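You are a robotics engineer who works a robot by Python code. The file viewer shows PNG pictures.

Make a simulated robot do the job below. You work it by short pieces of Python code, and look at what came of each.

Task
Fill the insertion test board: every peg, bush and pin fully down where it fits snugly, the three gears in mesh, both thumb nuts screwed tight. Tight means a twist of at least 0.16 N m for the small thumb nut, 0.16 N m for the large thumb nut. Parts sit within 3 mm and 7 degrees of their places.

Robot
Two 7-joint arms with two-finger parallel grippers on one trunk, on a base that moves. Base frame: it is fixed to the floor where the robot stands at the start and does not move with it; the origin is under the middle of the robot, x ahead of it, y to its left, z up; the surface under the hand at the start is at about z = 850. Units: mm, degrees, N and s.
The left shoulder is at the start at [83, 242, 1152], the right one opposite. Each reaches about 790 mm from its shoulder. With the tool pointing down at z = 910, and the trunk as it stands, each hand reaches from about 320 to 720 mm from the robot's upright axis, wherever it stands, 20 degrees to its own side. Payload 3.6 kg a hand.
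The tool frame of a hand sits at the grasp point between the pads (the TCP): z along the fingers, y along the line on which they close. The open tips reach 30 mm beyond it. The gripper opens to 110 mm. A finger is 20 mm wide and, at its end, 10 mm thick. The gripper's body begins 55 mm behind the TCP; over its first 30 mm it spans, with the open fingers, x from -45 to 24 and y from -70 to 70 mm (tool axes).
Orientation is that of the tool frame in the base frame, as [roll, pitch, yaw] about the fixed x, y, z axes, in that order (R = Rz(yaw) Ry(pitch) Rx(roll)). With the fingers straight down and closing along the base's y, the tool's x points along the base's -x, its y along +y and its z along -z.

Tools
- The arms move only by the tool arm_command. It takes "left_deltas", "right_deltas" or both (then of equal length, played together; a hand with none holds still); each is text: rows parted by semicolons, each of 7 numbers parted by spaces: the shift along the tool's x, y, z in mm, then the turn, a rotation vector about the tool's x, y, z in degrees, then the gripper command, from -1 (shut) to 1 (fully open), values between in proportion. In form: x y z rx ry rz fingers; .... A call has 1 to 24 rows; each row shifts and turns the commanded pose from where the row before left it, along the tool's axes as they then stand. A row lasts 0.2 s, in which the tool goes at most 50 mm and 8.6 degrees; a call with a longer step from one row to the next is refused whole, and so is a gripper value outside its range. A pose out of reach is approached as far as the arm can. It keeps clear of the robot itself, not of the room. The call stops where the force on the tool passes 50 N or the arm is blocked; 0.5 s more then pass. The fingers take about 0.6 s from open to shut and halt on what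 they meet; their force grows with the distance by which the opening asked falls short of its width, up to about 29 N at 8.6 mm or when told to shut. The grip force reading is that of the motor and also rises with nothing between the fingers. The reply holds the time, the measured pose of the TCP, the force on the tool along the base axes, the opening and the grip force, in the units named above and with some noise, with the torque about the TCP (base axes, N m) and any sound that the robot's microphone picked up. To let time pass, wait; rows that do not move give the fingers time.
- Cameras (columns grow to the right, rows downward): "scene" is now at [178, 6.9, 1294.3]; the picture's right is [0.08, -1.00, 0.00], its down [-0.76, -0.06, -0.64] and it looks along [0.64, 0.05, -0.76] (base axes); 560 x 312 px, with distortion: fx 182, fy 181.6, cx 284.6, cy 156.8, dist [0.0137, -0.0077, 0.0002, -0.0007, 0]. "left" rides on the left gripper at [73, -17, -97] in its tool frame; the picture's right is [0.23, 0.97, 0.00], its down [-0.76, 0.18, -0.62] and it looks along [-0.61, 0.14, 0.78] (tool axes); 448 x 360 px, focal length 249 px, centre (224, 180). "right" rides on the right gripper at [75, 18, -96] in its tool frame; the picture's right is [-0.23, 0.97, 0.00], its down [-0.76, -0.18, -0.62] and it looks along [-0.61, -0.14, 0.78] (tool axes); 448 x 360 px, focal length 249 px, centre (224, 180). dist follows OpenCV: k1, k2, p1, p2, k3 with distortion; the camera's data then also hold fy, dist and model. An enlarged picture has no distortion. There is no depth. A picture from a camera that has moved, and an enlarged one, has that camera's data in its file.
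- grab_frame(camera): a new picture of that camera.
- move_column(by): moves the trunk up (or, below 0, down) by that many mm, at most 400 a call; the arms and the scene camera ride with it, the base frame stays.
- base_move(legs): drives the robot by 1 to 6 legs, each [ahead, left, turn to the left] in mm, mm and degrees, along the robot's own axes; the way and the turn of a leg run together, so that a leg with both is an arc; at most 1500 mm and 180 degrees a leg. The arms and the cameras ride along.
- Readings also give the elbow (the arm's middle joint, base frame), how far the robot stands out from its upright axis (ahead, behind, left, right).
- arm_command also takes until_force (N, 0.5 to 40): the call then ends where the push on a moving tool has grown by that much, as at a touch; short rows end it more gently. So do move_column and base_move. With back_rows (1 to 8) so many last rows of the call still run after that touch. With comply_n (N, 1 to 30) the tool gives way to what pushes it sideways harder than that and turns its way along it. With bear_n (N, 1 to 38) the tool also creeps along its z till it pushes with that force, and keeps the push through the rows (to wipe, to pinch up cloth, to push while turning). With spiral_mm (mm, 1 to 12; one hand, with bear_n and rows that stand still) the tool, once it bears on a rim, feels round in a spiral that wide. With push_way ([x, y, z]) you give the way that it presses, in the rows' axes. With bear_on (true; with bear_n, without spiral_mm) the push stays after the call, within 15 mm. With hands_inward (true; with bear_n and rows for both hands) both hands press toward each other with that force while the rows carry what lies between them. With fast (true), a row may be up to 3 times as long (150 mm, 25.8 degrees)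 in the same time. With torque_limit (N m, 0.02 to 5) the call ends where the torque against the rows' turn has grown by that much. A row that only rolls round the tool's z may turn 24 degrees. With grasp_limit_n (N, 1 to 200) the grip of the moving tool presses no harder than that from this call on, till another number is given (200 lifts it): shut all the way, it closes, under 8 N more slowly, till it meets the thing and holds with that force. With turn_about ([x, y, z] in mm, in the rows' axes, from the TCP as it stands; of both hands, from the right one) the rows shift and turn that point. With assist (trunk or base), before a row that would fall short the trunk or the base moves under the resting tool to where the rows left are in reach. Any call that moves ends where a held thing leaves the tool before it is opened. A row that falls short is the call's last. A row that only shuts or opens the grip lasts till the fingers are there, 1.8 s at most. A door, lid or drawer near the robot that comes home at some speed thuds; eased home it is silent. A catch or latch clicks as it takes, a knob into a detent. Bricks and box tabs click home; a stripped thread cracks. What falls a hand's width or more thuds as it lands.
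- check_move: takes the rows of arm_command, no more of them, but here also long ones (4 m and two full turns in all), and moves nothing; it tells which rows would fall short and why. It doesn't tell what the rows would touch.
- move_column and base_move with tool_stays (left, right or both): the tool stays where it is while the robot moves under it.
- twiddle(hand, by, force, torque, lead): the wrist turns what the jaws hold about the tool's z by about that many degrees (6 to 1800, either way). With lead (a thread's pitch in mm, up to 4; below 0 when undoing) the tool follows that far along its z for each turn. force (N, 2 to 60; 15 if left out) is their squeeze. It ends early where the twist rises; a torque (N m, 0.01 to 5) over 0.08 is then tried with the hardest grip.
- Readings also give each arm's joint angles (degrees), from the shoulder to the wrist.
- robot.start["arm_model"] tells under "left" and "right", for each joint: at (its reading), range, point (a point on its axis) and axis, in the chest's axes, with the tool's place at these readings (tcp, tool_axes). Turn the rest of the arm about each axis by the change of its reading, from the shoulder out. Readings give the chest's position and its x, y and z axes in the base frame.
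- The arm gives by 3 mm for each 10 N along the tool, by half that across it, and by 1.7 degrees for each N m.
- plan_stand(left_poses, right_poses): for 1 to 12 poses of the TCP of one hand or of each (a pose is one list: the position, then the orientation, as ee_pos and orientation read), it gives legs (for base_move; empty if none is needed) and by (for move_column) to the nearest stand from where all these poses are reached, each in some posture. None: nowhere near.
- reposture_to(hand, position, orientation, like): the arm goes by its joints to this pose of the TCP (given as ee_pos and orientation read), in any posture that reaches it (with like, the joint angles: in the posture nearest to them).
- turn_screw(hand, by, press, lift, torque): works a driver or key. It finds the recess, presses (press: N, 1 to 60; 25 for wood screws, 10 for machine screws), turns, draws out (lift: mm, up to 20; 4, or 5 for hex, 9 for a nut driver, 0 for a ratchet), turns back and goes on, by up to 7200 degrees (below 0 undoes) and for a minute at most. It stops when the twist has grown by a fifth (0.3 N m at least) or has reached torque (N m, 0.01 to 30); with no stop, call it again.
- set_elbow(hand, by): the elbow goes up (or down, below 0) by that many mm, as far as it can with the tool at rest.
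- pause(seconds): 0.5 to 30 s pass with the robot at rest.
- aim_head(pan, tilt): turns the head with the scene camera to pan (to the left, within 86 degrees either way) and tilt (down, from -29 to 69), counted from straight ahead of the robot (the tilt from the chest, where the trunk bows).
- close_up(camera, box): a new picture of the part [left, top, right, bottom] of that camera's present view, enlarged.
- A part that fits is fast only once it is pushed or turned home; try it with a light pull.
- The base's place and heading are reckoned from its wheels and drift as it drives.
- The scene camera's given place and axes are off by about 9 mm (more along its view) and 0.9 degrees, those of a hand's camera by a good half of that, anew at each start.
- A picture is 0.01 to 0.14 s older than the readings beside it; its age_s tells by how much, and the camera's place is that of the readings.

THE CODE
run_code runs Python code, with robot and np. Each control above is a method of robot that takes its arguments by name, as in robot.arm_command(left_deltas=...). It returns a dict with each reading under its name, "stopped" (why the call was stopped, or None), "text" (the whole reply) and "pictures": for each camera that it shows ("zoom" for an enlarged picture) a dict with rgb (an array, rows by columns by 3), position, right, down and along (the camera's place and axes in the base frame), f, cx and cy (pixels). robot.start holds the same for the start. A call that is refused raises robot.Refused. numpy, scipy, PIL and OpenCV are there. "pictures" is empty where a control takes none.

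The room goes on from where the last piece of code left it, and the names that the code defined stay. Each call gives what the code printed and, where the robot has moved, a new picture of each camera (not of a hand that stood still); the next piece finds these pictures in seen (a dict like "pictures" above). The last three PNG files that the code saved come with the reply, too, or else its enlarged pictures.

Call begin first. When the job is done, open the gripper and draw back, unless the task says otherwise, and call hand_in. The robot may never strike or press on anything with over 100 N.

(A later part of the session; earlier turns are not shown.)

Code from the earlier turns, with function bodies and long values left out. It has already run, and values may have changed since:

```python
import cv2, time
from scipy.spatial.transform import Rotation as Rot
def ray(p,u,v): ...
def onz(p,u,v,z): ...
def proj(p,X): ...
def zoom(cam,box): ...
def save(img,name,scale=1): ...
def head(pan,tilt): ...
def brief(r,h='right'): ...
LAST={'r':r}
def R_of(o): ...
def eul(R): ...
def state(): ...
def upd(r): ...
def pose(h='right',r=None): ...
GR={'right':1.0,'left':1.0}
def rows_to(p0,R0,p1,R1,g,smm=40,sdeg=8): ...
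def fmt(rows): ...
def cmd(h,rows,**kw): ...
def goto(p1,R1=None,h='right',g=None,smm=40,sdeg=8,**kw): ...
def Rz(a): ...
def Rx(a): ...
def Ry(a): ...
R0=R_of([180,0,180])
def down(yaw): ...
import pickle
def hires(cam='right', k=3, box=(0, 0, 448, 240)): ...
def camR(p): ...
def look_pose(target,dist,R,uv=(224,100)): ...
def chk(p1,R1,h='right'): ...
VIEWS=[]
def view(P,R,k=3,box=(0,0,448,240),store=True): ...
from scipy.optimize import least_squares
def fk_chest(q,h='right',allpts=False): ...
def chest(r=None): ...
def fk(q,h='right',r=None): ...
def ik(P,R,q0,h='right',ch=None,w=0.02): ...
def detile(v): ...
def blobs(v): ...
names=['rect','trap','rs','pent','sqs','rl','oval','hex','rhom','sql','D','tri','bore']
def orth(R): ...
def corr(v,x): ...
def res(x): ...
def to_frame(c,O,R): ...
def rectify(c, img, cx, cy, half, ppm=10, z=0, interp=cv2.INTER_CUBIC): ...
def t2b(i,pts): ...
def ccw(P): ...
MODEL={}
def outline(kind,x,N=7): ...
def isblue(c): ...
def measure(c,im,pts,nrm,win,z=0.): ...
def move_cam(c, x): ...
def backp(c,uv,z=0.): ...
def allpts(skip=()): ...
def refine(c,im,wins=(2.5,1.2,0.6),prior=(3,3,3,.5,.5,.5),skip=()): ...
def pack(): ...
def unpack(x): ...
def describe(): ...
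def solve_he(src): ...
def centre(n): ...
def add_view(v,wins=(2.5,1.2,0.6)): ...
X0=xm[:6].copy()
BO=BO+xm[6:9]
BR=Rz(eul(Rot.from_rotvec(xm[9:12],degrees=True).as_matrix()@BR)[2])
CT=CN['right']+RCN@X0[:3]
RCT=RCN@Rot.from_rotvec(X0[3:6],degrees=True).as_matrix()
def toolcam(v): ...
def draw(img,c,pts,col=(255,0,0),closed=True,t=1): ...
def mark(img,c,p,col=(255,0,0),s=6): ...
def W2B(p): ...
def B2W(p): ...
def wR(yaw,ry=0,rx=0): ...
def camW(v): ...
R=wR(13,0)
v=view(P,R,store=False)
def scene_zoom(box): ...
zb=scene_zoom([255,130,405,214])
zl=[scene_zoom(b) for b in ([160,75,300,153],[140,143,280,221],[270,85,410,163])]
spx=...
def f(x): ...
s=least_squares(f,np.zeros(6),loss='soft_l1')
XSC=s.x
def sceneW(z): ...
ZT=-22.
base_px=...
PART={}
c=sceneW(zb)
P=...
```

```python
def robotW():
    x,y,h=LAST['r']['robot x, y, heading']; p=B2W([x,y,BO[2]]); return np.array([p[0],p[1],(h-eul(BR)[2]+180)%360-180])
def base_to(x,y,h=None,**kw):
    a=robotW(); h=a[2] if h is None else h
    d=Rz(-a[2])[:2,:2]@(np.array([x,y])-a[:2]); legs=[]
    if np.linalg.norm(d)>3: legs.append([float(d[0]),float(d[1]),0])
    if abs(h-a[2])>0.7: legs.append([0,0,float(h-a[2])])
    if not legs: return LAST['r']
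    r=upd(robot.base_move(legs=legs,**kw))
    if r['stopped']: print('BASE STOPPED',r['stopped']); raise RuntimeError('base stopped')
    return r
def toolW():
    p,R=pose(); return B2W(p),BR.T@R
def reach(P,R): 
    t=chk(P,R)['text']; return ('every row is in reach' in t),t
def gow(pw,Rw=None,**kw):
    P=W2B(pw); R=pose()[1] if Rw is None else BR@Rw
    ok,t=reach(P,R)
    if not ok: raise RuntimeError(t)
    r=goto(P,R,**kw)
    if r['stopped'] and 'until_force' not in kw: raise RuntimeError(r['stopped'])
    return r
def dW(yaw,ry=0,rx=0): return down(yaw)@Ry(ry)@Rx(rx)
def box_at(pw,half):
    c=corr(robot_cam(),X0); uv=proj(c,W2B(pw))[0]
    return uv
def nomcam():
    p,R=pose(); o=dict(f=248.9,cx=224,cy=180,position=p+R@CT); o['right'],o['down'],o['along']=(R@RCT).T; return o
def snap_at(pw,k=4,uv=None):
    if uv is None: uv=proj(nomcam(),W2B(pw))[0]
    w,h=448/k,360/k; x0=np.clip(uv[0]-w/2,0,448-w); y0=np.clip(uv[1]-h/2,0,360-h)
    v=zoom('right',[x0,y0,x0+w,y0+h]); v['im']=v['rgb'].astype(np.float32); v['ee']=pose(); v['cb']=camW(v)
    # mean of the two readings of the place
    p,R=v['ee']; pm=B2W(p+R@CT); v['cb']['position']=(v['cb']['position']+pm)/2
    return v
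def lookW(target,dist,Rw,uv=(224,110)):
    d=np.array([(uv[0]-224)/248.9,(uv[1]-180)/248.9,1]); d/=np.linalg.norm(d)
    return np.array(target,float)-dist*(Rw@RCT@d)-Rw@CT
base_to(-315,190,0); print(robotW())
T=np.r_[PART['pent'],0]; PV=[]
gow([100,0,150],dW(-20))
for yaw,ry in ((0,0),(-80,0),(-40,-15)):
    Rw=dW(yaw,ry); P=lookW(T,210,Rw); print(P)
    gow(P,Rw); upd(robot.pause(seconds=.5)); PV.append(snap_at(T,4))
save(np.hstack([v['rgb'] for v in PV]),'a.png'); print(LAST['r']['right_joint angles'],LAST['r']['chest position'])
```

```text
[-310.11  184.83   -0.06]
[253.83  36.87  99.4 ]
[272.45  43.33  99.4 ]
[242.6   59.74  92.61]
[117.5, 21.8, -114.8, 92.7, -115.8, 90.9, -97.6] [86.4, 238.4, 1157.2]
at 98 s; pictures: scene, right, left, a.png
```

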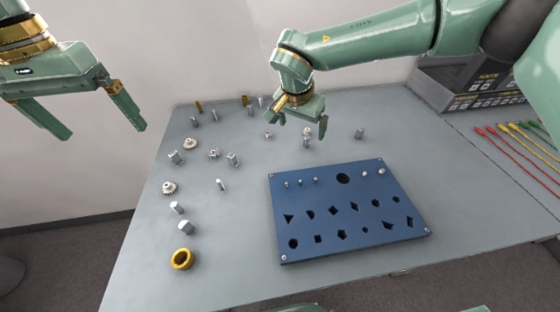

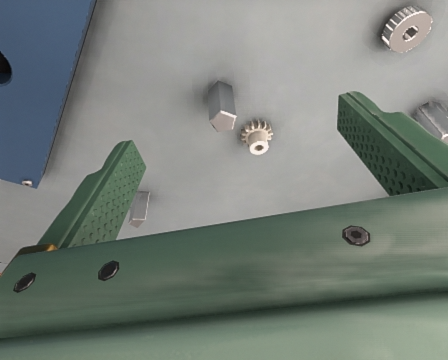

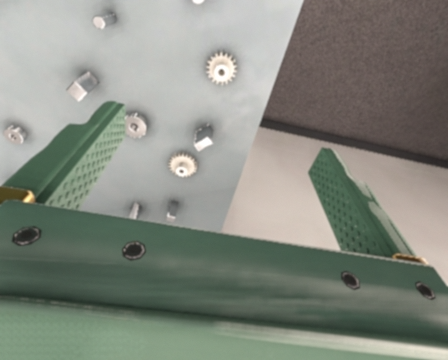

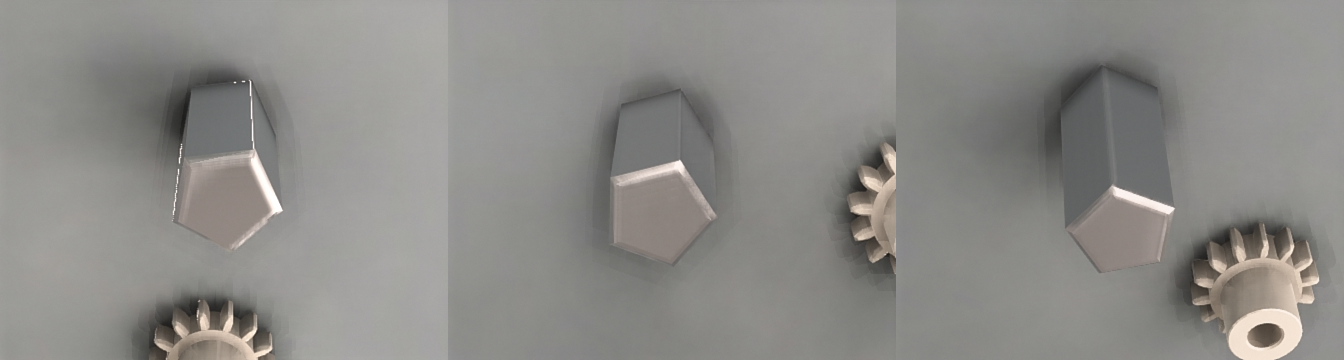

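```python
from scipy.optimize import minimize
def section(n,inset=1.4):
    k,x=MODEL[n]; c=centre(n)
    if k=='poly':
        P=x.reshape(-1,2)-c; Q=np.roll(P,-1,0); d=Q-P; nr=np.c_[d[:,1],-d[:,0]]/np.linalg.norm(d,axis=1)[:,None]; off=(P*nr).sum(1)-inset
        return np.array([np.linalg.solve(np.array([nr[i-1],nr[i]]),[off[i-1],off[i]]) for i in range(len(P))]),np.ones(len(P),bool)
    if k=='circ':
        a=np.linspace(0,2*np.pi,36,endpoint=False); return (x[2]-inset)*np.c_[np.cos(a),np.sin(a)],np.zeros(36,bool)
    r=x[2]-inset; a0=np.arccos((x[4]-inset)/r); a=x[3]+np.linspace(a0,2*np.pi-a0,25); sh=np.zeros(25,bool); sh[[0,-1]]=True
    return r*np.c_[np.cos(a),np.sin(a)],sh
def circle(r): 
    a=np.linspace(0,2*np.pi,36,endpoint=False); return r*np.c_[np.cos(a),np.sin(a)],np.zeros(36,bool)
def prism_edges(sec,Rp,p0,z0,z1,campos,top=True,step=1.5,zvis=None):
    # prism with axes Rp, origin p0, from z0 to z1 (own axis); returns 3D segments as points and tangents
    S,sharp=sec; Q=np.roll(S,-1,0); d=Q-S; nr=np.c_[d[:,1],-d[:,0]]
    cl=Rp.T@(np.array(campos)-p0); vis=((cl[:2]-S)*nr).sum(1)>0
    pts=[];tg=[];kind=[]
    for i in range(len(S)):
        L=np.linalg.norm(d[i]); m=max(1,int(round(L/step))); t=(np.arange(m)+.5)/m
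        if m>3: t=.1+.8*t
        e=S[i]+t[:,None]*d[i]; u=np.tile(np.r_[d[i]/L,0],(m,1))
        if top: pts.append(np.c_[e,np.full(m,z1)]); tg.append(u); kind+=[0]*m
        if vis[i]: pts.append(np.c_[e,np.full(m,z0)]); tg.append(u); kind+=[1]*m
        if (vis[i]!=vis[i-1]) or (sharp[i] and vis[i]):
            zz=np.arange(z0+1,(z1 if zvis is None else zvis)-1,step*1.5); pts.append(np.c_[np.tile(S[i],(len(zz),1)),zz]); tg.append(np.tile([0,0,1.],(len(zz),1))); kind+=[2 if vis[i]!=vis[i-1] else 3]*len(zz)
    return p0+np.vstack(pts)@Rp.T,np.vstack(tg)@Rp.T,np.array(kind)
def grads(v,sig):
    key=('g',sig)
    if key not in v:
        b=cv2.GaussianBlur(np.log(v['im']+25),(0,0),sig); v[key]=(cv2.Sobel(b,cv2.CV_32F,1,0,ksize=3)/8*sig,cv2.Sobel(b,cv2.CV_32F,0,1,ksize=3)/8*sig)
    return v[key]
def edge_resp(v,c,pts,tg,sig):
    gx,gy=grads(v,sig); uv=proj(c,pts); t=proj(c,pts+tg*.3)-uv; t/=np.linalg.norm(t,axis=1)[:,None]+1e-9
    mx=(uv[:,0]-.5).astype(np.float32)[None]; my=(uv[:,1]-.5).astype(np.float32)[None]
    a=cv2.remap(gx,mx,my,cv2.INTER_LINEAR)[0]; b=cv2.remap(gy,mx,my,cv2.INTER_LINEAR)[0]
    gn=np.sqrt(((a*t[:,1:2]-b*t[:,0:1])**2).mean(1)); gt=np.sqrt(((a*t[:,0:1]+b*t[:,1:2])**2).mean(1))
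    return np.sqrt(np.maximum(gn-gt,0)+0.002)
def show_prism(v,c,sec,Rp,p0,z0,z1,im=None,col=(255,0,0),**kw):
    im=v['rgb'].copy() if im is None else im; pts,tg,kd=prism_edges(sec,Rp,p0,z0,z1,c['position'],**kw)
    for u,w in proj(c,pts)-.5: cv2.circle(im,(int(u*16),int(w*16)),10,col,-1,cv2.LINE_AA,4)
    return im
def nm(f,x0,steps,it=400):
    x0=np.array(x0,float); sim=np.vstack([x0,x0+np.diag(steps)])
    s=minimize(f,x0,method='Nelder-Mead',options=dict(initial_simplex=sim,xatol=.01,fatol=1e-6,maxfev=it)); return s.x,s.fun
def tri_pts(obs):
    A=0;b=0
    for c,uv in obs:
        d=ray(c,*uv); M=np.eye(3)-np.outer(d,d); A=A+M; b=b+M@c['position']
    return np.linalg.solve(A,b)
top=tri_pts([(PV[0]['cb'],(226,197)),(PV[1]['cb'],(660-448,211)),(PV[2]['cb'],(1123-896,229))]); print(top)
best=[]
for yaw in range(0,72,8):
    def f(x,sig):
        return -sum(edge_resp(v,v['cb'],*prism_edges(section('pent'),Rz(x[2]),np.array([x[0],x[1],0]),x[3],x[4],v['cb']['position'])[:2],sig).mean() for v in PV)
    x,e=nm(lambda x:f(x,3),[top[0],top[1],yaw,-21,top[2]-.5],[1,1,4,2,1],200); best.append((e,x))
e,x=min(best,key=lambda t:t[0]); print(e,x); ims=[]
for v in PV:
    def f(y,sig): return -edge_resp(v,v['cb'],*prism_edges(section('pent',y[5]),Rz(y[2]),np.array([y[0],y[1],0]),y[3],y[4],v['cb']['position'])[:2],sig).mean()
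    y=np.r_[x,1.4]
    for sig in (2,1): 
        yy,e=nm(lambda y:f(np.r_[y,1.4],sig),y[:5],[.4,.4,1,1,1]); y=np.r_[yy,1.4]
    print(y,e); ims.append(show_prism(v,v['cb'],section('pent'),Rz(y[2]),np.array([y[0],y[1],0]),y[3],y[4])[40:300,110:330])
save(np.hstack(ims),'a.png',2)
```

```text
[263.88  31.05  18.89]
-0.6821956350225568 [263.78  30.96  45.1  -15.4   20.28]
[263.48  30.91  45.56 -14.84  19.86   1.4 ] -0.25090176502114614
[263.54  29.87  45.42 -18.57  18.     1.4 ] -0.20663223047268384
[265.07  29.79  45.97 -20.71  17.92   1.4 ] -0.19492158117692746
at 98 s; pictures: a.png
```

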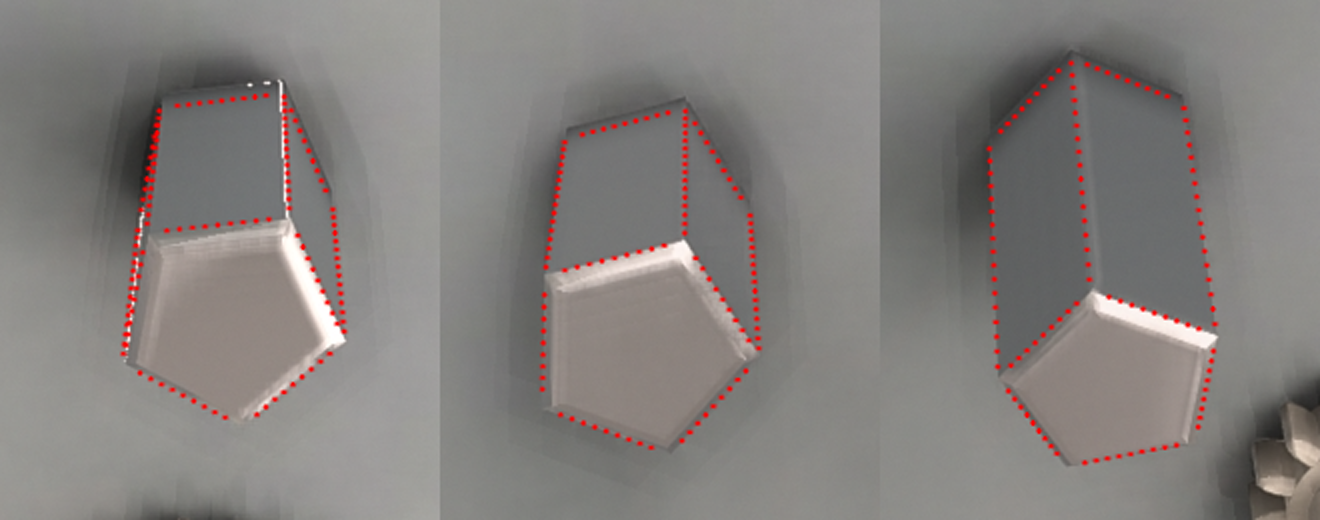

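```python
ZT=-21.5; HP=40.
def fit_stand(v,sec,xy,yaws,z0,z1,rng=12,round_=False):
    c=v['cb']; cand=[]
    g=np.arange(-rng,rng+.1,1.); GX,GY=np.meshgrid(g,g); D=np.c_[GX.ravel(),GY.ravel(),np.zeros(GX.size)]
    sg=max(2,0.7*v['f']/np.linalg.norm(c['position']-np.r_[xy,z1])); sg=round(sg*2)/2
    for yaw in yaws:
        pts,tg,kd=prism_edges(sec,Rz(yaw),np.r_[xy,0],z0,z1,c['position'],step=2.5)
        sc=np.concatenate([edge_resp(v,c,(pts[None]+Dk[:,None]).reshape(-1,3),np.tile(tg,(len(Dk),1)),sg).reshape(len(Dk),-1).mean(1) for Dk in np.array_split(D,max(1,len(D)*len(pts)//30000+1))])
        i=sc.argmax(); cand.append((-sc[i],np.r_[np.array(xy)+D[i,:2],yaw]))
    cand.sort(key=lambda t:t[0]); out=[]
    for e,x in cand[:4]:
        def f(x,sig): return -edge_resp(v,c,*prism_edges(sec,Rz(0 if round_ else x[2]),np.array([x[0],x[1],0]),z0,z1,c['position'])[:2],sig).mean()
        for sig in(3,1.5): x,e=nm(lambda x:f(x,sig),x,[.4,.4,2],150)
        out.append((e,x))
    out.sort(key=lambda t:t[0]); return out[0][1],[(round(e,3),x.round(1)) for e,x in out]
def gap2g(mm): return float(np.clip(mm/55.-1,-1,1))
def setgap(mm,n=3): return cmd('right',[[0,0,0,0,0,0,gap2g(mm)]]*n)
def toolfrom(cb):
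    Rw=camR(cb)@RCT.T; return cb['position']-Rw@CT,Rw
def relmove(cur,tgt,smm=20,sdeg=5,settle=1,**kw):
    rows=rows_to(cur[0],cur[1],np.array(tgt[0],float),tgt[1],GR['right'],smm,sdeg)+[[0,0,0,0,0,0,GR['right']]]*settle
    r=cmd('right',rows,**kw)
    if r['stopped'] and 'until_force' not in kw: raise RuntimeError(r['stopped'])
    return r
def normals(n):
    S,sh=section(n); d=np.roll(S,-1,0)-S; L=np.linalg.norm(d,axis=1); k=L>5
    nr=np.c_[d[:,1],-d[:,0]]/L[:,None]
    return [(round(float(np.degrees(np.arctan2(a[1],a[0]))),2),round(float((S@a).max()),2),round(float((S@a).min()),2),round(float(l),1)) for a,l in zip(nr[k],L[k])]
for n in names:
    if MODEL[n][0]!='circ': print(n,normals(n))
for v in PV: print(fit_stand(v,section('pent'),PART['pent'],range(0,72,8),ZT,ZT+HP-.8))
```

```text
rect [(149.8, 12.01, -12.03, 12.0), (-120.06, 5.99, -5.99, 24.0), (-30.11, 12.02, -12.02, 12.0), (59.93, 5.99, -5.99, 24.0)]
trap [(149.95, 7.91, -6.16, 14.0), (-143.23, 9.56, -14.4, 15.3), (-30.09, 6.15, -7.91, 26.1), (83.13, 9.55, -14.39, 15.3)]
pent [(128.1, 8.93, -11.05, 13.0), (-160.1, 8.96, -11.06, 12.9), (-88.07, 8.93, -11.06, 13.0), (-16.1, 8.95, -11.04, 13.0), (55.91, 8.95, -11.06, 13.0)]
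sqs [(179.96, 7.04, -7.04, 14.1), (-90.15, 7.04, -7.05, 14.1), (-0.03, 7.04, -7.04, 14.1), (89.93, 7.04, -7.05, 14.1)]
hex [(134.75, 9.53, -9.55, 11.1), (-165.0, 9.57, -9.58, 11.0), (-105.25, 9.54, -9.56, 11.0), (-45.13, 9.54, -9.54, 11.0), (14.73, 9.55, -9.59, 11.0), (74.9, 9.55, -9.55, 11.0)]
rhom [(140.81, 7.74, -7.75, 17.6), (-101.11, 7.76, -7.77, 17.6), (-39.11, 7.74, -7.76, 17.6), (78.92, 7.76, -7.76, 17.5)]
sql [(119.9, 9.04, -9.05, 18.1), (-149.99, 9.03, -9.05, 18.1), (-60.09, 9.05, -9.04, 18.0), (29.9, 9.03, -9.05, 18.1)]
D [(109.89, 4.24, -10.4, 19.0)]
tri [(-135.97, 6.85, -13.71, 23.8), (-15.12, 6.79, -13.61, 24.0), (104.85, 6.93, -13.82, 23.6)]
(array([264.6 ,  30.71,  48.8 ]), [(np.float64(-0.263), array([264.6,  30.7,  48.8])), (np.float64(-0.258), array([264.5,  30.9,  46.6])), (np.float64(-0.258), array([264.6,  30.9,  46.6])), (np.float64(-0.184), array([264.3,  29.5,  37. ]))])
(array([263.52,  29.56,  45.41]), [(np.float64(-0.202), array([263.5,  29.6,  45.4])), (np.float64(-0.202), array([263.5,  29.6,  45.4])), (np.float64(-0.202), array([263.5,  29.6,  45.4])), (np.float64(-0.201), array([263.5,  29.6,  45.4]))])
(array([265.26,  29.56,  45.81]), [(np.float64(-0.209), array([265.3,  29.6,  45.8])), (np.float64(-0.209), array([265.3,  29.6,  45.8])), (np.float64(-0.209), array([265.3,  29.6,  45.9])), (np.float64(-0.167), array([266.3,  28.2,  44.7]))])
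at 98 s; pictures: none, as the robot has not moved
```

```python
def grasp_pose(xyyaw,nang,hi,lo,psi,z):
    a=np.radians(nang+xyyaw[2]); n=np.array([np.cos(a),np.sin(a)])
    ps=nang+xyyaw[2]-90; ps=ps+180*np.round((psi-ps)/180)
    return np.r_[xyyaw[:2]+n*(hi+lo)/2,z],dW(ps),ps
def pads(im,v,gap):
    c=toolcam(v)
    for sg in(-1,1): draw(im,c,[[-10,sg*gap/2,30],[10,sg*gap/2,30],[10,sg*gap/2,0],[-10,sg*gap/2,0]],(0,255,255))
est=np.array([264.4,30,45.6]); G=(-160.1,8.96,-11.06)
P,Rw,ps=grasp_pose(est,*G,-24,60); print(P,ps)
setgap(56); gow(P+[0,0,30],Rw); gow(P,Rw); upd(robot.pause(seconds=.5))
v=snap_at(np.r_[est[:2],0],3.5)
x,al=fit_stand(v,section('pent'),est[:2],[est[2]],ZT,ZT+HP-.8,rng=4); print(x,al,toolfrom(v['cb'])[0],eul(toolfrom(v['cb'])[1]))
im=show_prism(v,v['cb'],section('pent'),Rz(x[2]),np.r_[x[:2],0],ZT,ZT+HP-.8); pads(im,v,LAST['r']['right_finger_gap']); save(im,'a.png',2)
```

```text
[264.84  30.96  60.  ] -24.5
[265.97  30.8   42.03] [(np.float64(-0.052), array([266. ,  30.8,  42. ]))] [264.37  30.93  59.17] [-179.79   -0.14  155.22]
at 101 s; pictures: scene, right, a.png
```

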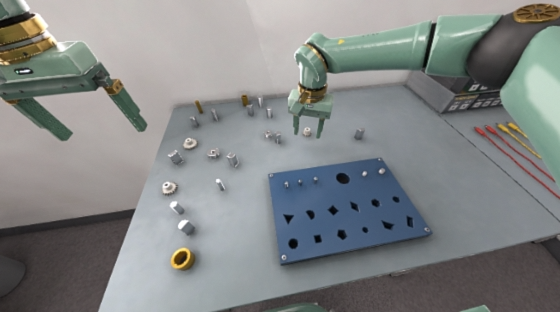

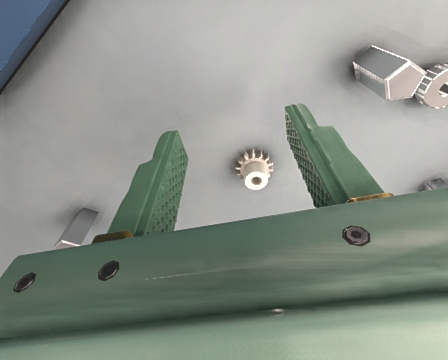

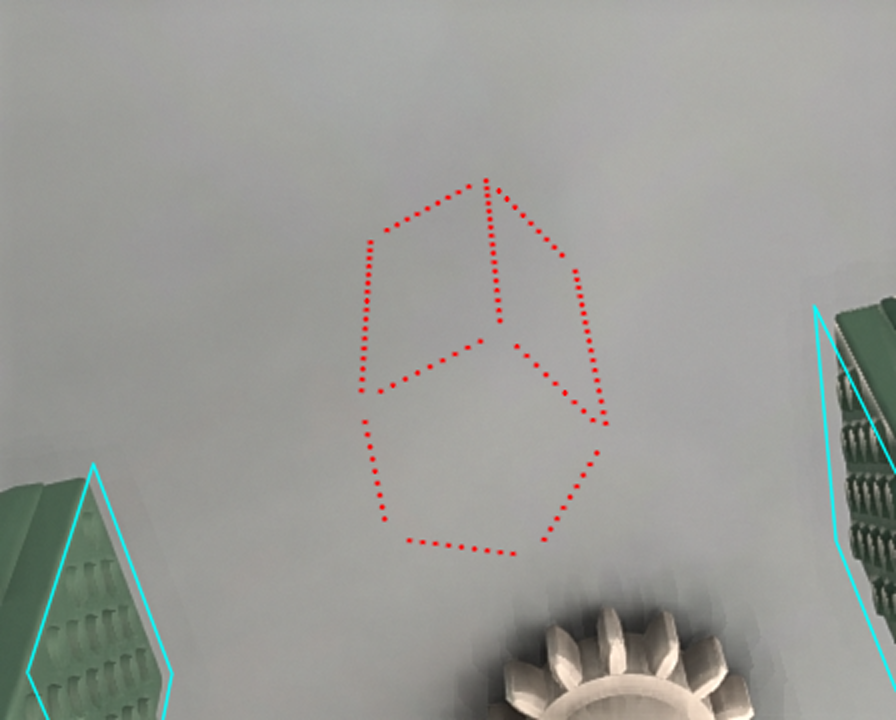

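```python
print(LAST['r']['text'])
LOG=[]
KNOWN=set(k for k in LAST['r'].keys())
def upd(r):
    if 'right_ee_pos' in r:
        LAST['r']=r; LOG.append({a:b for a,b in r.items() if a!='pictures'})
        extra={k:v for k,v in r.items() if k not in KNOWN and k!='pictures' and 'mean' not in k}
        if extra: print('  [t=%.1f]'%r['clock'],extra)
    return r
print(KNOWN)
gow([264,31,110],smm=20); upd(robot.pause(seconds=.5))
v=hires('right',2,(0,0,448,180)); 
z=zoom('scene',[235,105,335,161])
save(v,'a.png'); save(z,'b.png',1.5)
import os; print(sorted(os.listdir('.'))[-5:])
```

```text
clock: 101.2
left_ee_pos: [546.3, 342.2, 1102.8]
left_orientation: [-179.9, -0.1, 161.3]
left_force: [-0.6, 0.2, 0.3]
left_mean force: [-0.53, -0.04, -0.1]
left_moment: [-0.01, -0.02, -0.01]
left_finger_gap: 110.1
left_finger_force: 0.1
left_joint angles: [118.3, 50.9, -87.8, 106.2, 151.7, -128.1, 103.0]
left_elbow: [447.5, 610.2, 1225.8]
right_ee_pos: [522.5, -72.1, 932.0]
right_orientation: [-179.9, -0.1, 136.6]
right_force: [-0.3, 0.1, 0.0]
right_mean force: [0.01, -0.04, -0.14]
right_moment: [0.0, -0.03, -0.02]
right_finger_gap: 56.1
right_finger_force: 0.0
right_joint angles: [110.4, 25.0, -113.2, 78.4, -102.3, 88.2, -131.5]
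right_elbow: [269.3, -190.5, 1194.6]
trunk travel left (down, up): [-271.0, 492.0]
robot x, y, heading: [26.6, 257.1, -18.7]
stands out: [630.0, 318.0, 532.0, 426.0]
chest position: [86.3, 238.4, 1157.2]
chest axes: [[0.9327, -0.315, -0.1755], [0.3199, 0.9474, 0.0], [0.1663, -0.0561, 0.9845]]
head pan, tilt: [-10.0, 49.9]
{'stands out', 'right_finger_gap', 'head pan, tilt', 'right_mean force', 'left_orientation', 'left_mean force', 'left_joint angles', 'clock', 'trunk travel left (down, up)', 'left_finger_force', 'left_ee_pos', 'chest position', 'right_moment', 'chest axes', 'left_finger_gap', 'right_elbow', 'right_joint angles', 'stopped', 'right_ee_pos', 'right_force', 'right_finger_force', 'left_force', 'right_orientation', 'text', 'left_moment', 'robot x, y, heading', 'pictures', 'left_elbow'}
  [t=102.3] {"right joints allow a turn about the tool's z of": [330.0, -30.0]}
['pics', 'printed.txt', 'views.pkl', 'z1.png', 'z2.png']
at 103 s; pictures: scene, right, a.png, b.png
```

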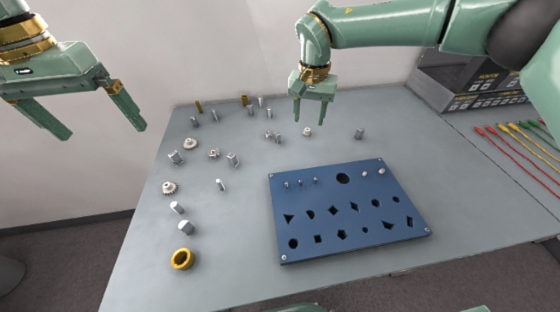

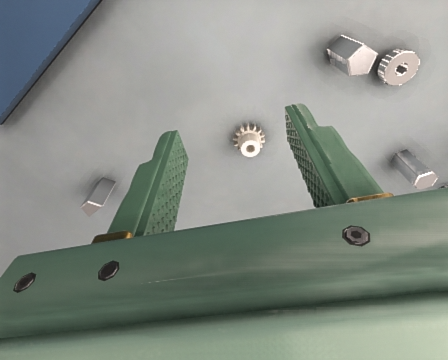

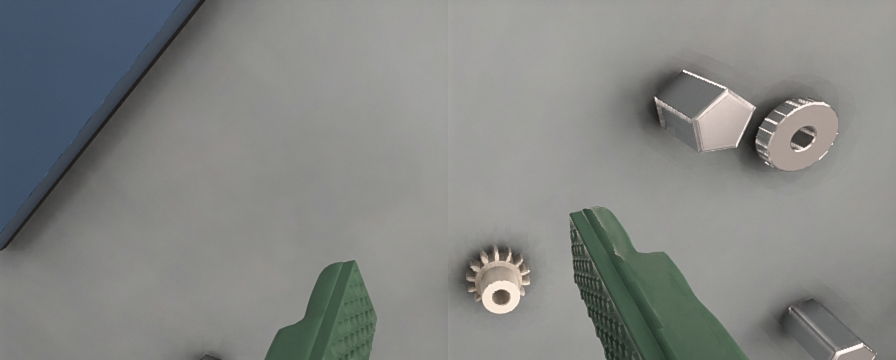

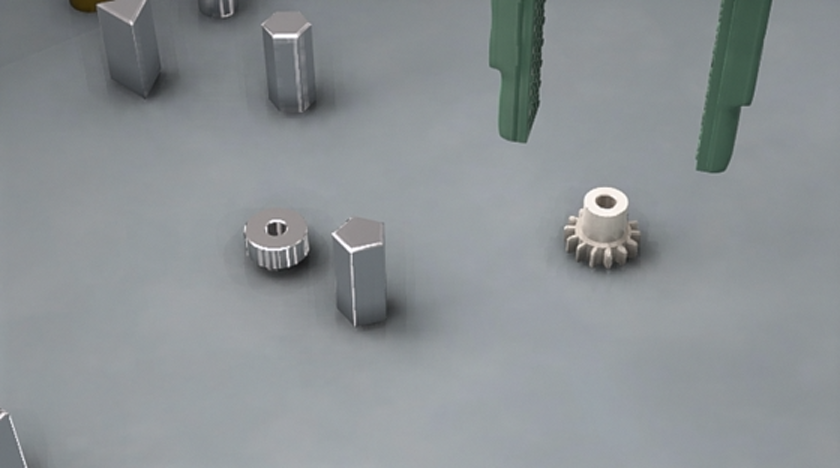

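```python
KNOWN|={"right joints allow a turn about the tool's z of","left joints allow a turn about the tool's z of"}
c=camW(v); xy=onz(c,723,120,18.5)[:2]; print(xy, 'nut',onz(c,803,137,-11))
T=np.r_[xy,0]; Rw=dW(-25); gow(lookW(T,200,Rw),Rw,smm=30); upd(robot.pause(seconds=.5))
v=snap_at(T,3.5)
x,al=fit_stand(v,section('pent'),xy,range(0,72,8),ZT,ZT+HP-.8); print(x,al)
save(show_prism(v,v['cb'],section('pent'),Rz(x[2]),np.r_[x[:2],0],ZT,ZT+HP-.8),'a.png',1.5)
print([(round(a[0]+x[2]-90,1)) for a in normals('pent')])
```

```text
[299.28 117.91] nut [339.57 149.23 -11.  ]
[301.26 116.73  59.92] [(np.float64(-0.233), array([301.3, 116.7,  59.9])), (np.float64(-0.233), array([301.3, 116.7,  60. ])), (np.float64(-0.233), array([301.3, 116.7,  60. ])), (np.float64(-0.233), array([301.3, 116.7, -12.2]))]
[np.float64(98.0), np.float64(-190.2), np.float64(-118.1), np.float64(-46.2), np.float64(25.8)]
at 104 s; pictures: scene, right, a.png
```

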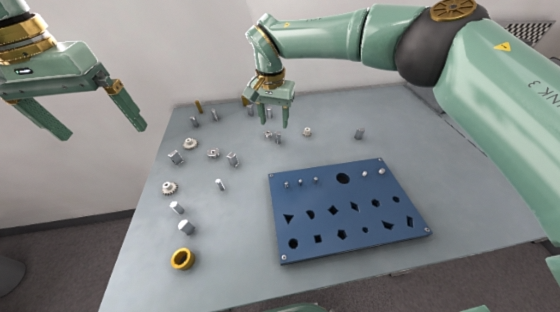

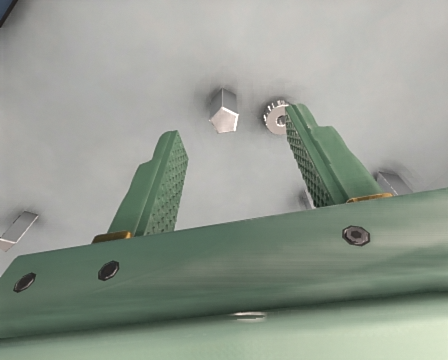

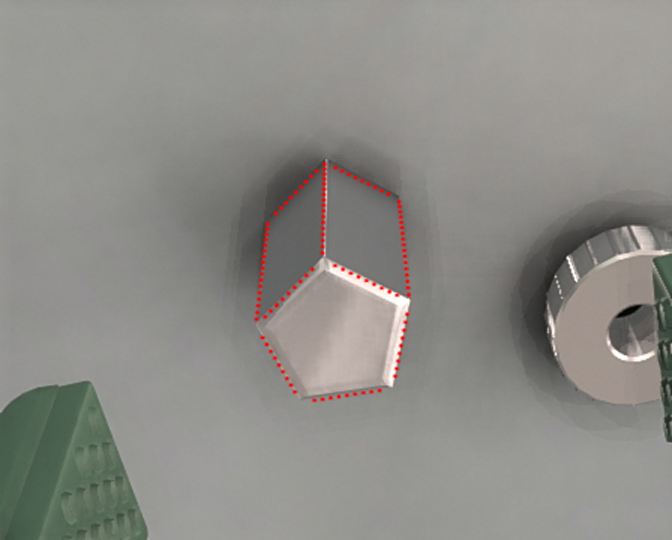

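```python
est=x.copy(); P,Rw,ps=grasp_pose(est,*G,-10,62); print(P,ps)
setgap(46); gow(P,Rw,smm=15,sdeg=5); upd(robot.pause(seconds=.5))
v=snap_at(np.r_[est[:2],0],3.5)
x,al=fit_stand(v,section('pent'),est[:2],[est[2]],ZT,ZT+HP-.8,rng=4); print(x,al,toolfrom(v['cb'])[0],eul(toolfrom(v['cb'])[1]))
im=show_prism(v,v['cb'],section('pent'),Rz(x[2]),np.r_[x[:2],0],ZT,ZT+HP-.8); pads(im,v,LAST['r']['right_finger_gap']); save(im,'a.png',2)
```

```text
[301.44 117.77  62.  ] -10.177900863205224
[300.89 116.97  59.85] [(np.float64(-0.246), array([300.9, 117. ,  59.8]))] [300.68 117.26  62.36] [179.85  -0.22 169.39]
at 107 s; pictures: scene, right, a.png
```

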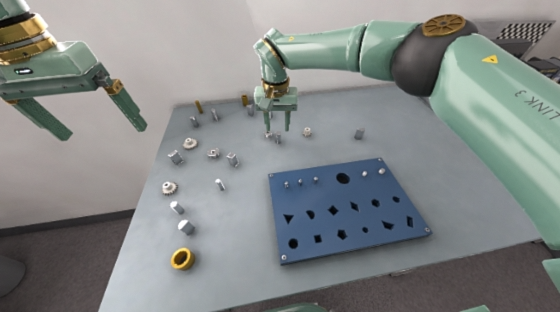

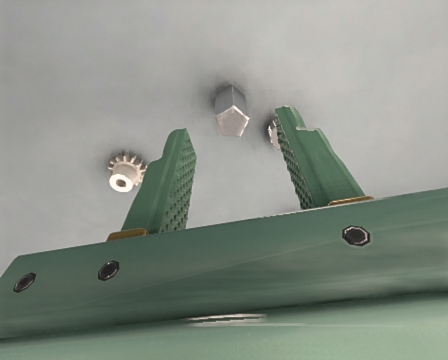

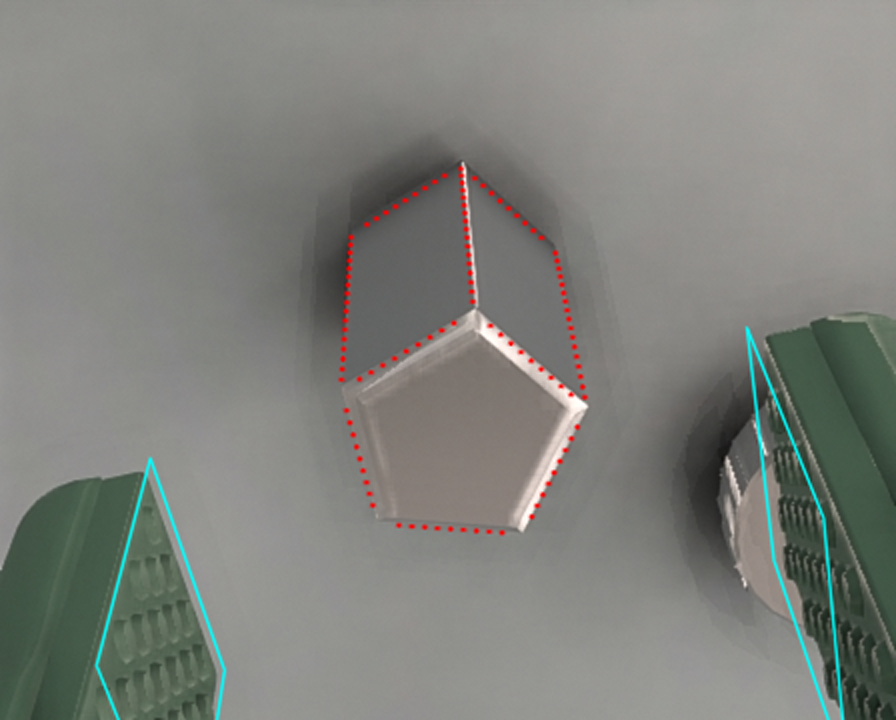

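```python
def fz(r): 
    return r.get('right_mean force',r['right_force'])
def grip(n=3,**kw):
    r=cmd('right',[[0,0,0,0,0,0,-1]]*n,**kw); print('grip gap',r['right_finger_gap'],'gf',r['right_finger_force'],'F',fz(r),'M',r['right_moment']); return r
P,Rw,ps=grasp_pose(x,*G,-10,32.5); cur=toolfrom(v['cb'])
relmove(cur,(np.r_[P[:2],cur[0][2]-5],Rw),settle=0)
r=cmd('right',[[0,0,(cur[0][2]-5-P[2])/4,0,0,0,GR['right']]]*4+[[0,0,0,0,0,0,GR['right']]],until_force=5); brief(r)
v1=snap_at(np.r_[est[:2],0],3.5)
if not r['stopped']:
    setgap(26,2); grip(4,grasp_limit_n=200)
    v2=snap_at(np.r_[est[:2],0],3.5)
    r=cmd('right',[[0,0,-5,0,0,0,-1]]*2+[[0,0,-20,0,0,0,-1]]*3); brief(r)
    v3=snap_at(None,3.5,uv=proj(toolcam(dict(f=248.9,cx=224,cy=180)),[0,0,32.5])[0])
    save(np.hstack([v1['rgb'],v2['rgb'],v3['rgb']]),'a.png')
```

```text
t 109.0 stop None right pos [585.3, -1.8, 905.8] ori [179.8, 0.1, 151.3] F [-0.1, 0.4, 0.5] M [-0.02, -0.02, -0.01] gap 46.4 gf 0.0 base [26.7, 257.1, -18.7]
grip gap 18.6 gf 28.9 F [-0.27, 0.08, -0.11] M [0.0, 0.02, -0.01]
t 112.4 stop None right pos [584.7, -0.8, 976.3] ori [-180.0, 0.1, 151.4] F [-0.1, 0.1, -0.9] M [0.03, 0.04, -0.04] gap 18.6 gf 29.2 base [26.6, 257.1, -18.7]
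at 112 s; pictures: scene, right, a.png
```

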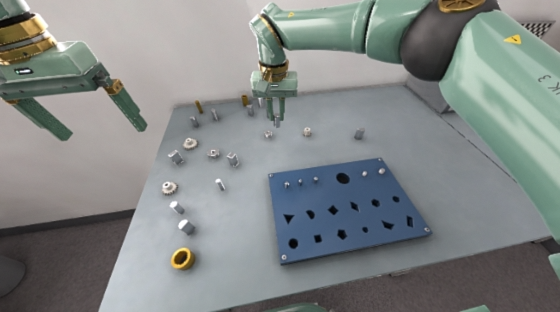

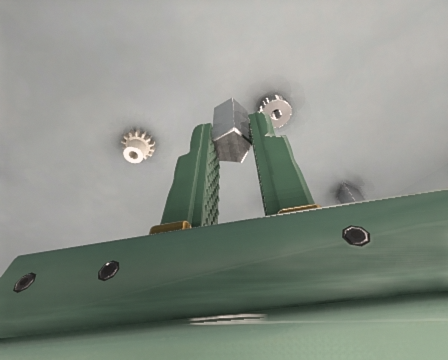

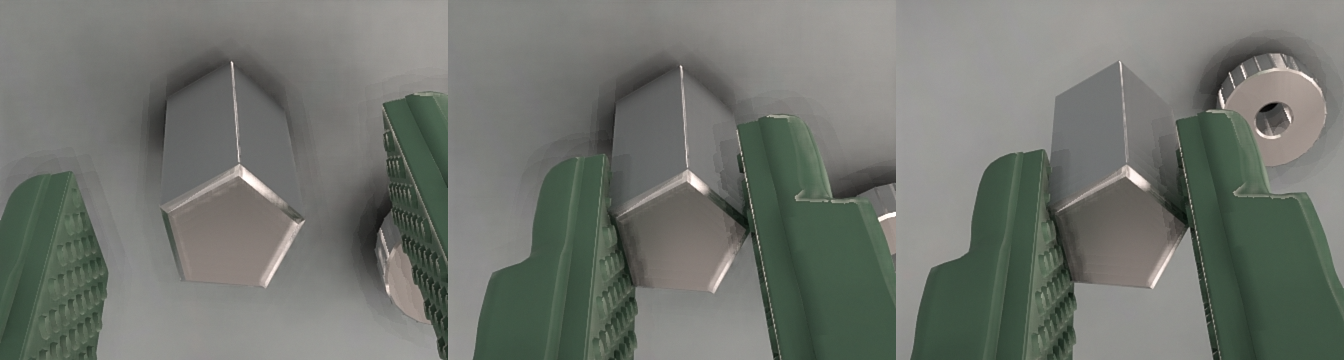

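```python
def upcam(v): return to_frame(toolcam(v),np.zeros(3),R0)
def greenmask(v):
    if 'gm' not in v:
        im=cv2.GaussianBlur(v['im'],(0,0),1); m=((im[...,1]>im[...,0]*1.13)&(im[...,1]>im[...,2]*1.10)).astype(np.uint8)
        m=cv2.morphologyEx(m,cv2.MORPH_OPEN,np.ones((7,7))); v['gm']=cv2.dilate(m,np.ones((7,7)))
    return v['gm']
def Rh(x): return Rx(x[4])@Ry(x[5])@Rz(x[3])
def hand_geom(x,sec,c,H,**kw):
    # x: position of the bottom centre (upright tool frame), yaw, tilts
    return prism_edges(sec,Rh(x),np.array(x[:3]),0.0,H-.8,c['position'],**kw)
def fit_hand(v,sec,x0,H=40.,sd=(2,1,1,2,1.5,1.5),sigs=(3,1.5),multi=True):
    c=upcam(v); gm=greenmask(v); x0=np.array(x0,float); sd=np.array(sd,float)
    def f(x,sig):
        pts,tg,kd=hand_geom(x,sec,c,H,step=1.); r=edge_resp(v,c,pts,tg,sig); uv=proj(c,pts).astype(int)
        m=gm[np.clip(uv[:,1],0,gm.shape[0]-1),np.clip(uv[:,0],0,gm.shape[1]-1)]>0
        r[m]=0.12
        return -r.mean()+0.002*np.sum(((x-x0)/sd)**2)
    outs=[]
    for dx in ((0,-1,1) if multi else (0,)):
        x=x0+[dx,0,0,0,0,0]
        for sig in sigs: x,e=nm(lambda x:f(x,sig),x,np.minimum(sd*.5,[.4,.3,.5,1,.6,.6]),500)
        outs.append((e,x))
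    outs.sort(key=lambda t:t[0]); return outs[0][1],outs[0][0]
def show_hand(v,sec,x,H=40.,im=None): return show_prism(v,upcam(v),sec,Rh(x),np.array(x[:3]),0,H-.8,im=im)
yaw0=-90-G[0]   # the flat's normal along -y
x0=[0,(G[1]+G[2])/2,-54,yaw0,0,0]; ims=[]
for vv in (v2,v3):
    for ins in (1.4,1.7):
        xh,e=fit_hand(vv,section('pent',ins),x0,sd=(2,1,2,2,1.5,1.5)); print(ins,xh,e)
        if vv is v3: ims.append(show_hand(vv,section('pent',ins),xh)[40:320,110:330])
print(x0)
save(np.hstack(ims),'a.png',2.5)
```

```text
1.4 [ -0.27  -0.75 -54.7   70.52   0.07   0.09] -0.23913855124525593
1.7 [ -1.34  -0.76 -52.7   70.15  -0.33   0.06] -0.23847440834422295
1.4 [ -0.9   -0.75 -54.24  69.43   0.06   0.95] -0.20998944967493588
1.7 [ -1.76  -0.61 -52.72  69.58   0.07   1.28] -0.21426611460517067
[0, -1.0499999999999998, -54, 70.1, 0, 0]
at 112 s; pictures: a.png
```

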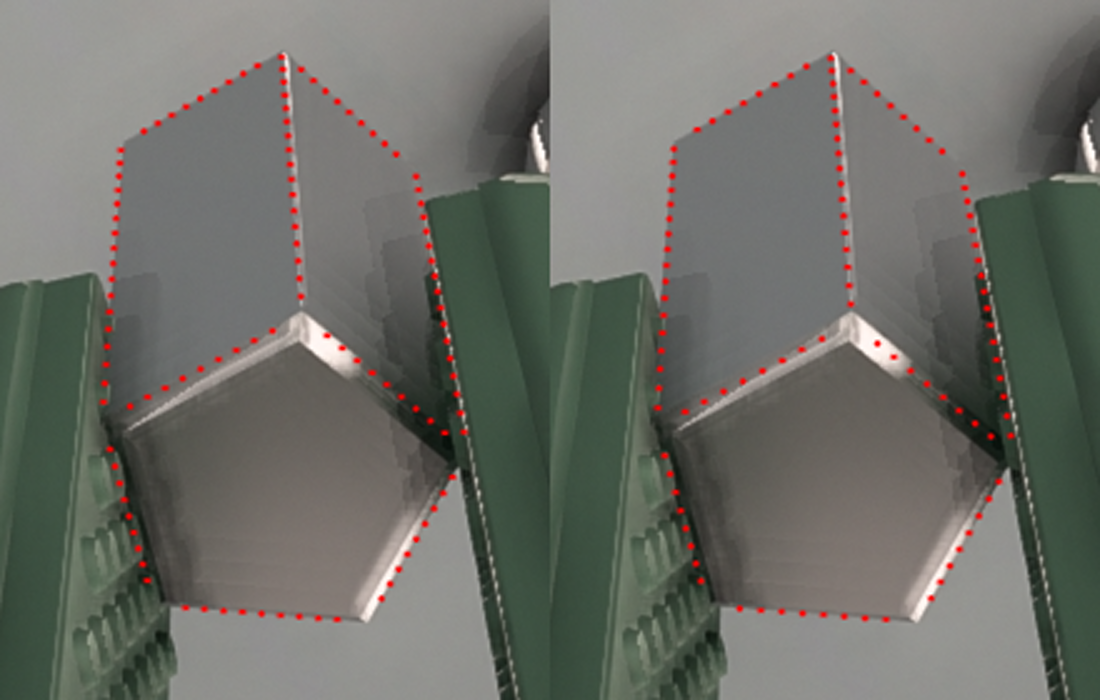

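```python
c=VIEWS[0]['cb']; print([onz(c,*p,0)[:2] for p in [(1045,524),(440,522),(233,0),(1158,2)]])
c=VIEWS[1]['cb']; c2=sceneW(zb); print([onz(c2,p[0]-560,p[1]-312,0)[:2] for p in [(587,370),(963,329),(1097,544),(611,614)]])
# outline as four lines, normals pointing inward (the blue side)
def edge_samples(E):
    x0,x1,y0,y1,a=E; pts=[];nr=[]
    for y in np.linspace(y0+20,y1-20,30): pts+=[(x0,y),(x1,y)]; nr+=[(1,0),(-1,0)]
    for x in np.linspace(x0+20,x1-20,20): pts+=[(x,y0),(x,y1)]; nr+=[(0,1),(0,-1)]
    Rr=Rz(a)[:2,:2]; return np.array(pts)@Rr.T,np.array(nr,float)@Rr.T
EDGE=np.array([-62,158,-170,168,-0.1])
for win in (6,2,1):
    pts,nr=edge_samples(EDGE); M=[];I=[]
    for v_ in VIEWS:
        m,ok=measure(v_['cb'],v_['im'],pts,nr,win); M.append(m[ok]); I.append(np.where(ok)[0])
    M=np.vstack(M); I=np.concatenate(I)
    def f(E): p,n=edge_samples(E); return np.sum((M-p[I])*n[I],1)
    s=least_squares(f,EDGE,loss='cauchy',f_scale=win/8); EDGE=s.x; print(EDGE,len(I),np.median(np.abs(s.fun)))
for k,n in enumerate([(1,0),(-1,0),(0,1),(0,-1)]):
    m=(nr[I]@n)>.9; print(n,m.sum(),np.percentile(s.fun[m],[10,25,50,75,90]) if m.sum() else '')
pickle.dump(dict(MODEL=MODEL,EDGE=EDGE,X0=X0,CT=CT,RCT=RCT,PART=PART),open('model.pkl','wb'))
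```

```text
[array([159.35, 167.11]), array([ 158.87, -124.79]), array([ -55.09, -168.39]), array([-43.9 , 166.69])]
[array([161.44, 167.27]), array([ 157.92, -168.74]), array([ -60.66, -167.85]), array([-59.26, 166.69])]
[ -59.98  159.56 -168.59  167.18   -0.11] 1074 0.0834798837037729
[ -59.98  159.57 -168.58  167.17   -0.11] 1063 0.07829122402962625
[ -59.98  159.57 -168.58  167.18   -0.11] 1058 0.07723819779218169
(1, 0) 285 [-0.13 -0.06 -0.    0.06  0.14]
(-1, 0) 437 [-0.23 -0.09 -0.01  0.09  0.18]
(0, 1) 243 [-0.13 -0.08  0.01  0.07  0.14]
(0, -1) 93 [-0.15 -0.09  0.    0.1   0.23]
at 112 s; pictures: none, as the robot has not moved
```

```python
FILLED={}   # name -> (centre xy, radius, top z) of things standing on the board
STAND={'s1':((110,123.5),5,26),'s2':((110,86.4),5,26),'s3':((110,46.6),5,26),'nS':((110,-92),5,18),'nL':((110,-142),7,18)}
def occluded(c,pts,held=None):
    bad=np.zeros(len(pts),bool); C=np.array(c['position']); P3=np.c_[pts,np.zeros(len(pts))]
    for n,(xy,rad,top) in list(FILLED.items())+list(STAND.items()):
        for z in np.linspace(0,top,8)[1:]:
            Q=P3+(C-P3)*(z/C[2])
            if n in MODEL and n!='bore':
                S=(section(n,0.6)[0]+centre(n)); d=np.roll(S,-1,0)-S
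                bad|=(((Q[:,None,:2]-S[None])*np.c_[d[:,1],-d[:,0]][None]).sum(2)<0).all(1)
            else: bad|=np.linalg.norm(Q[:,:2]-np.array(xy),axis=1)<rad+1
    return bad
def board_pts():
    a,b=allpts(); p,n=edge_samples(EDGE); return np.vstack([a,p]),np.vstack([b,n])
def heldmask(v,held):
    m=greenmask(v).copy()
    if held is not None:
        xh,rad,H=held; a=np.linspace(0,2*np.pi,24); ring=np.c_[np.cos(a),np.sin(a),0*a]*(rad+1)
        pts=np.vstack([ring,ring+[0,0,H]])@Rh(xh).T+xh[:3]
        cv2.fillConvexPoly(m,cv2.convexHull(proj(upcam(v),pts).astype(np.int32)),1)
    return m
def locate(k=2,box=(0,0,448,180),rng=0,held=None,update=True,show=True,prior=(3,3,1.0,.12,.12,.6)):
    global BO,BR
    v=hires('right',k,box); v['im']=detile(v); v['ee']=pose(); c=camW(v)
    p,R=v['ee']; c['position']=(c['position']+B2W(p+R@CT))/2; craw=c
    pts,nrm=board_pts(); m=heldmask(v,held); Hh,Ww=m.shape
    def valid(c):
        uv=proj(c,np.c_[pts,np.zeros(len(pts))]); front=(np.c_[pts,np.zeros(len(pts))]-c['position'])@c['along']>20
        ins=front&(uv[:,0]>3)&(uv[:,0]<Ww-3)&(uv[:,1]>3)&(uv[:,1]<Hh-3); ui=np.clip(uv,0,[Ww-1,Hh-1]).astype(int)
        return ins&(m[ui[:,1],ui[:,0]]==0)&~occluded(c,pts)
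    if rng:
        ok=valid(c); P3=np.c_[pts[ok]-nrm[ok]*.5,np.zeros(ok.sum())]; T3=np.c_[-nrm[ok,1],nrm[ok,0],np.zeros(ok.sum())]
        sg=round(max(1.5,1.0*v['f']/c['position'][2])*2)/2; best=(-1,)
        g=np.arange(-rng,rng+.1,1.5); GX,GY=np.meshgrid(g,g); D=np.c_[GX.ravel(),GY.ravel(),np.zeros(GX.size)]
        for a in (0,-1,1,-2,2):
            ca=move_cam(c,np.array([0,0,0,0,0,a]))
            sc=np.concatenate([edge_resp(v,ca,(P3[None]-Dk[:,None]).reshape(-1,3),np.tile(T3,(len(Dk),1)),sg).reshape(len(Dk),-1).mean(1) for Dk in np.array_split(D,len(D)*len(P3)//30000+1)])
            if sc.max()>best[0]: best=(sc.max(),np.r_[D[sc.argmax()],0,0,a],np.median(sc))
        c=move_cam(c,best[1]); print('  coarse',best[1][[0,1,5]],round(best[0],3),round(best[2],3))
    c0=c; x=np.zeros(6)
    for w in (2.5,1.2,0.6,0.5):
        mm,ok=measure(c,v['im'],pts,nrm,w); ok&=valid(c); uv=proj(c,np.c_[mm[ok],np.zeros(ok.sum())])
        def f(x): return np.r_[np.sum((backp(move_cam(c0,x),uv)-pts[ok])*nrm[ok],1)/0.15,x/np.array(prior)*0.7]
        s=least_squares(f,x,loss='cauchy',f_scale=max(1,w*2)); x=s.x; c=move_cam(c0,x)
    v['cb']=c; v['tool']=toolfrom(c); e=np.abs(s.fun[:-6])*.15
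    d=c['position']-craw['position']; dr=Rot.from_matrix(camR(c)@camR(craw).T).as_rotvec(degrees=True)
    v['n']=int((e<.15).sum()); v['nvalid']=int(valid(c).sum())
    print('  locate: %d/%d/%d pts, med %.3f, corr'%(v['n'],ok.sum(),v['nvalid'],np.median(e)),d,dr,'tool',v['tool'][0],eul(v['tool'][1]@R0.T))
    if update and v['n']>25:
        pb=W2B(craw['position']); BR=BR@Rz(-dr[2]); z=BO[2]; BO=pb-BR@c['position']; BO[2]=z*.8+.2*BO[2]
    if show:
        im=np.clip(v['im']*1.2,0,255).astype(np.uint8).copy()
        for (u,w),ee in zip(proj(c,np.c_[pts[ok],np.zeros(ok.sum())])-.5,e): cv2.circle(im,(int(u*16),int(w*16)),14,(0,255,0) if ee<.15 else (255,0,0),-1,cv2.LINE_AA,4)
        v['show']=im
    return v
def stand_for(xy): return (float(np.clip(xy[0]-440,-470,-320)),xy[1]+190,0)
XH=np.array([-0.6,-0.75,-54.3,70.0,0,0.4]); HELD=(XH,11.5,40)
gow(np.r_[toolW()[0][:2]-[60,40],130])
base_to(*stand_for(centre('pent')))
psi=-XH[3]+72; print(psi)
gow(np.r_[centre('pent'),120],dW(psi)); upd(robot.pause(seconds=.5))
v=locate(rng=15,held=HELD); save(v['show'],'a.png',1.3); print(LAST['r']['right_joint angles'])
```

```text
2.0
  coarse [ 0.  -1.5  0. ] 0.462 0.083
  locate: 242/291/348 pts, med 0.047, corr [-0.31 -1.32  1.06] [ 0.07  0.05 -0.02] tool [-30.15  25.3  121.42] [0.15 0.04 1.93]
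[124.7, 44.6, -114.3, 116.8, -104.2, 91.4, -142.0]
at 118 s; pictures: scene, right, left, a.png
```

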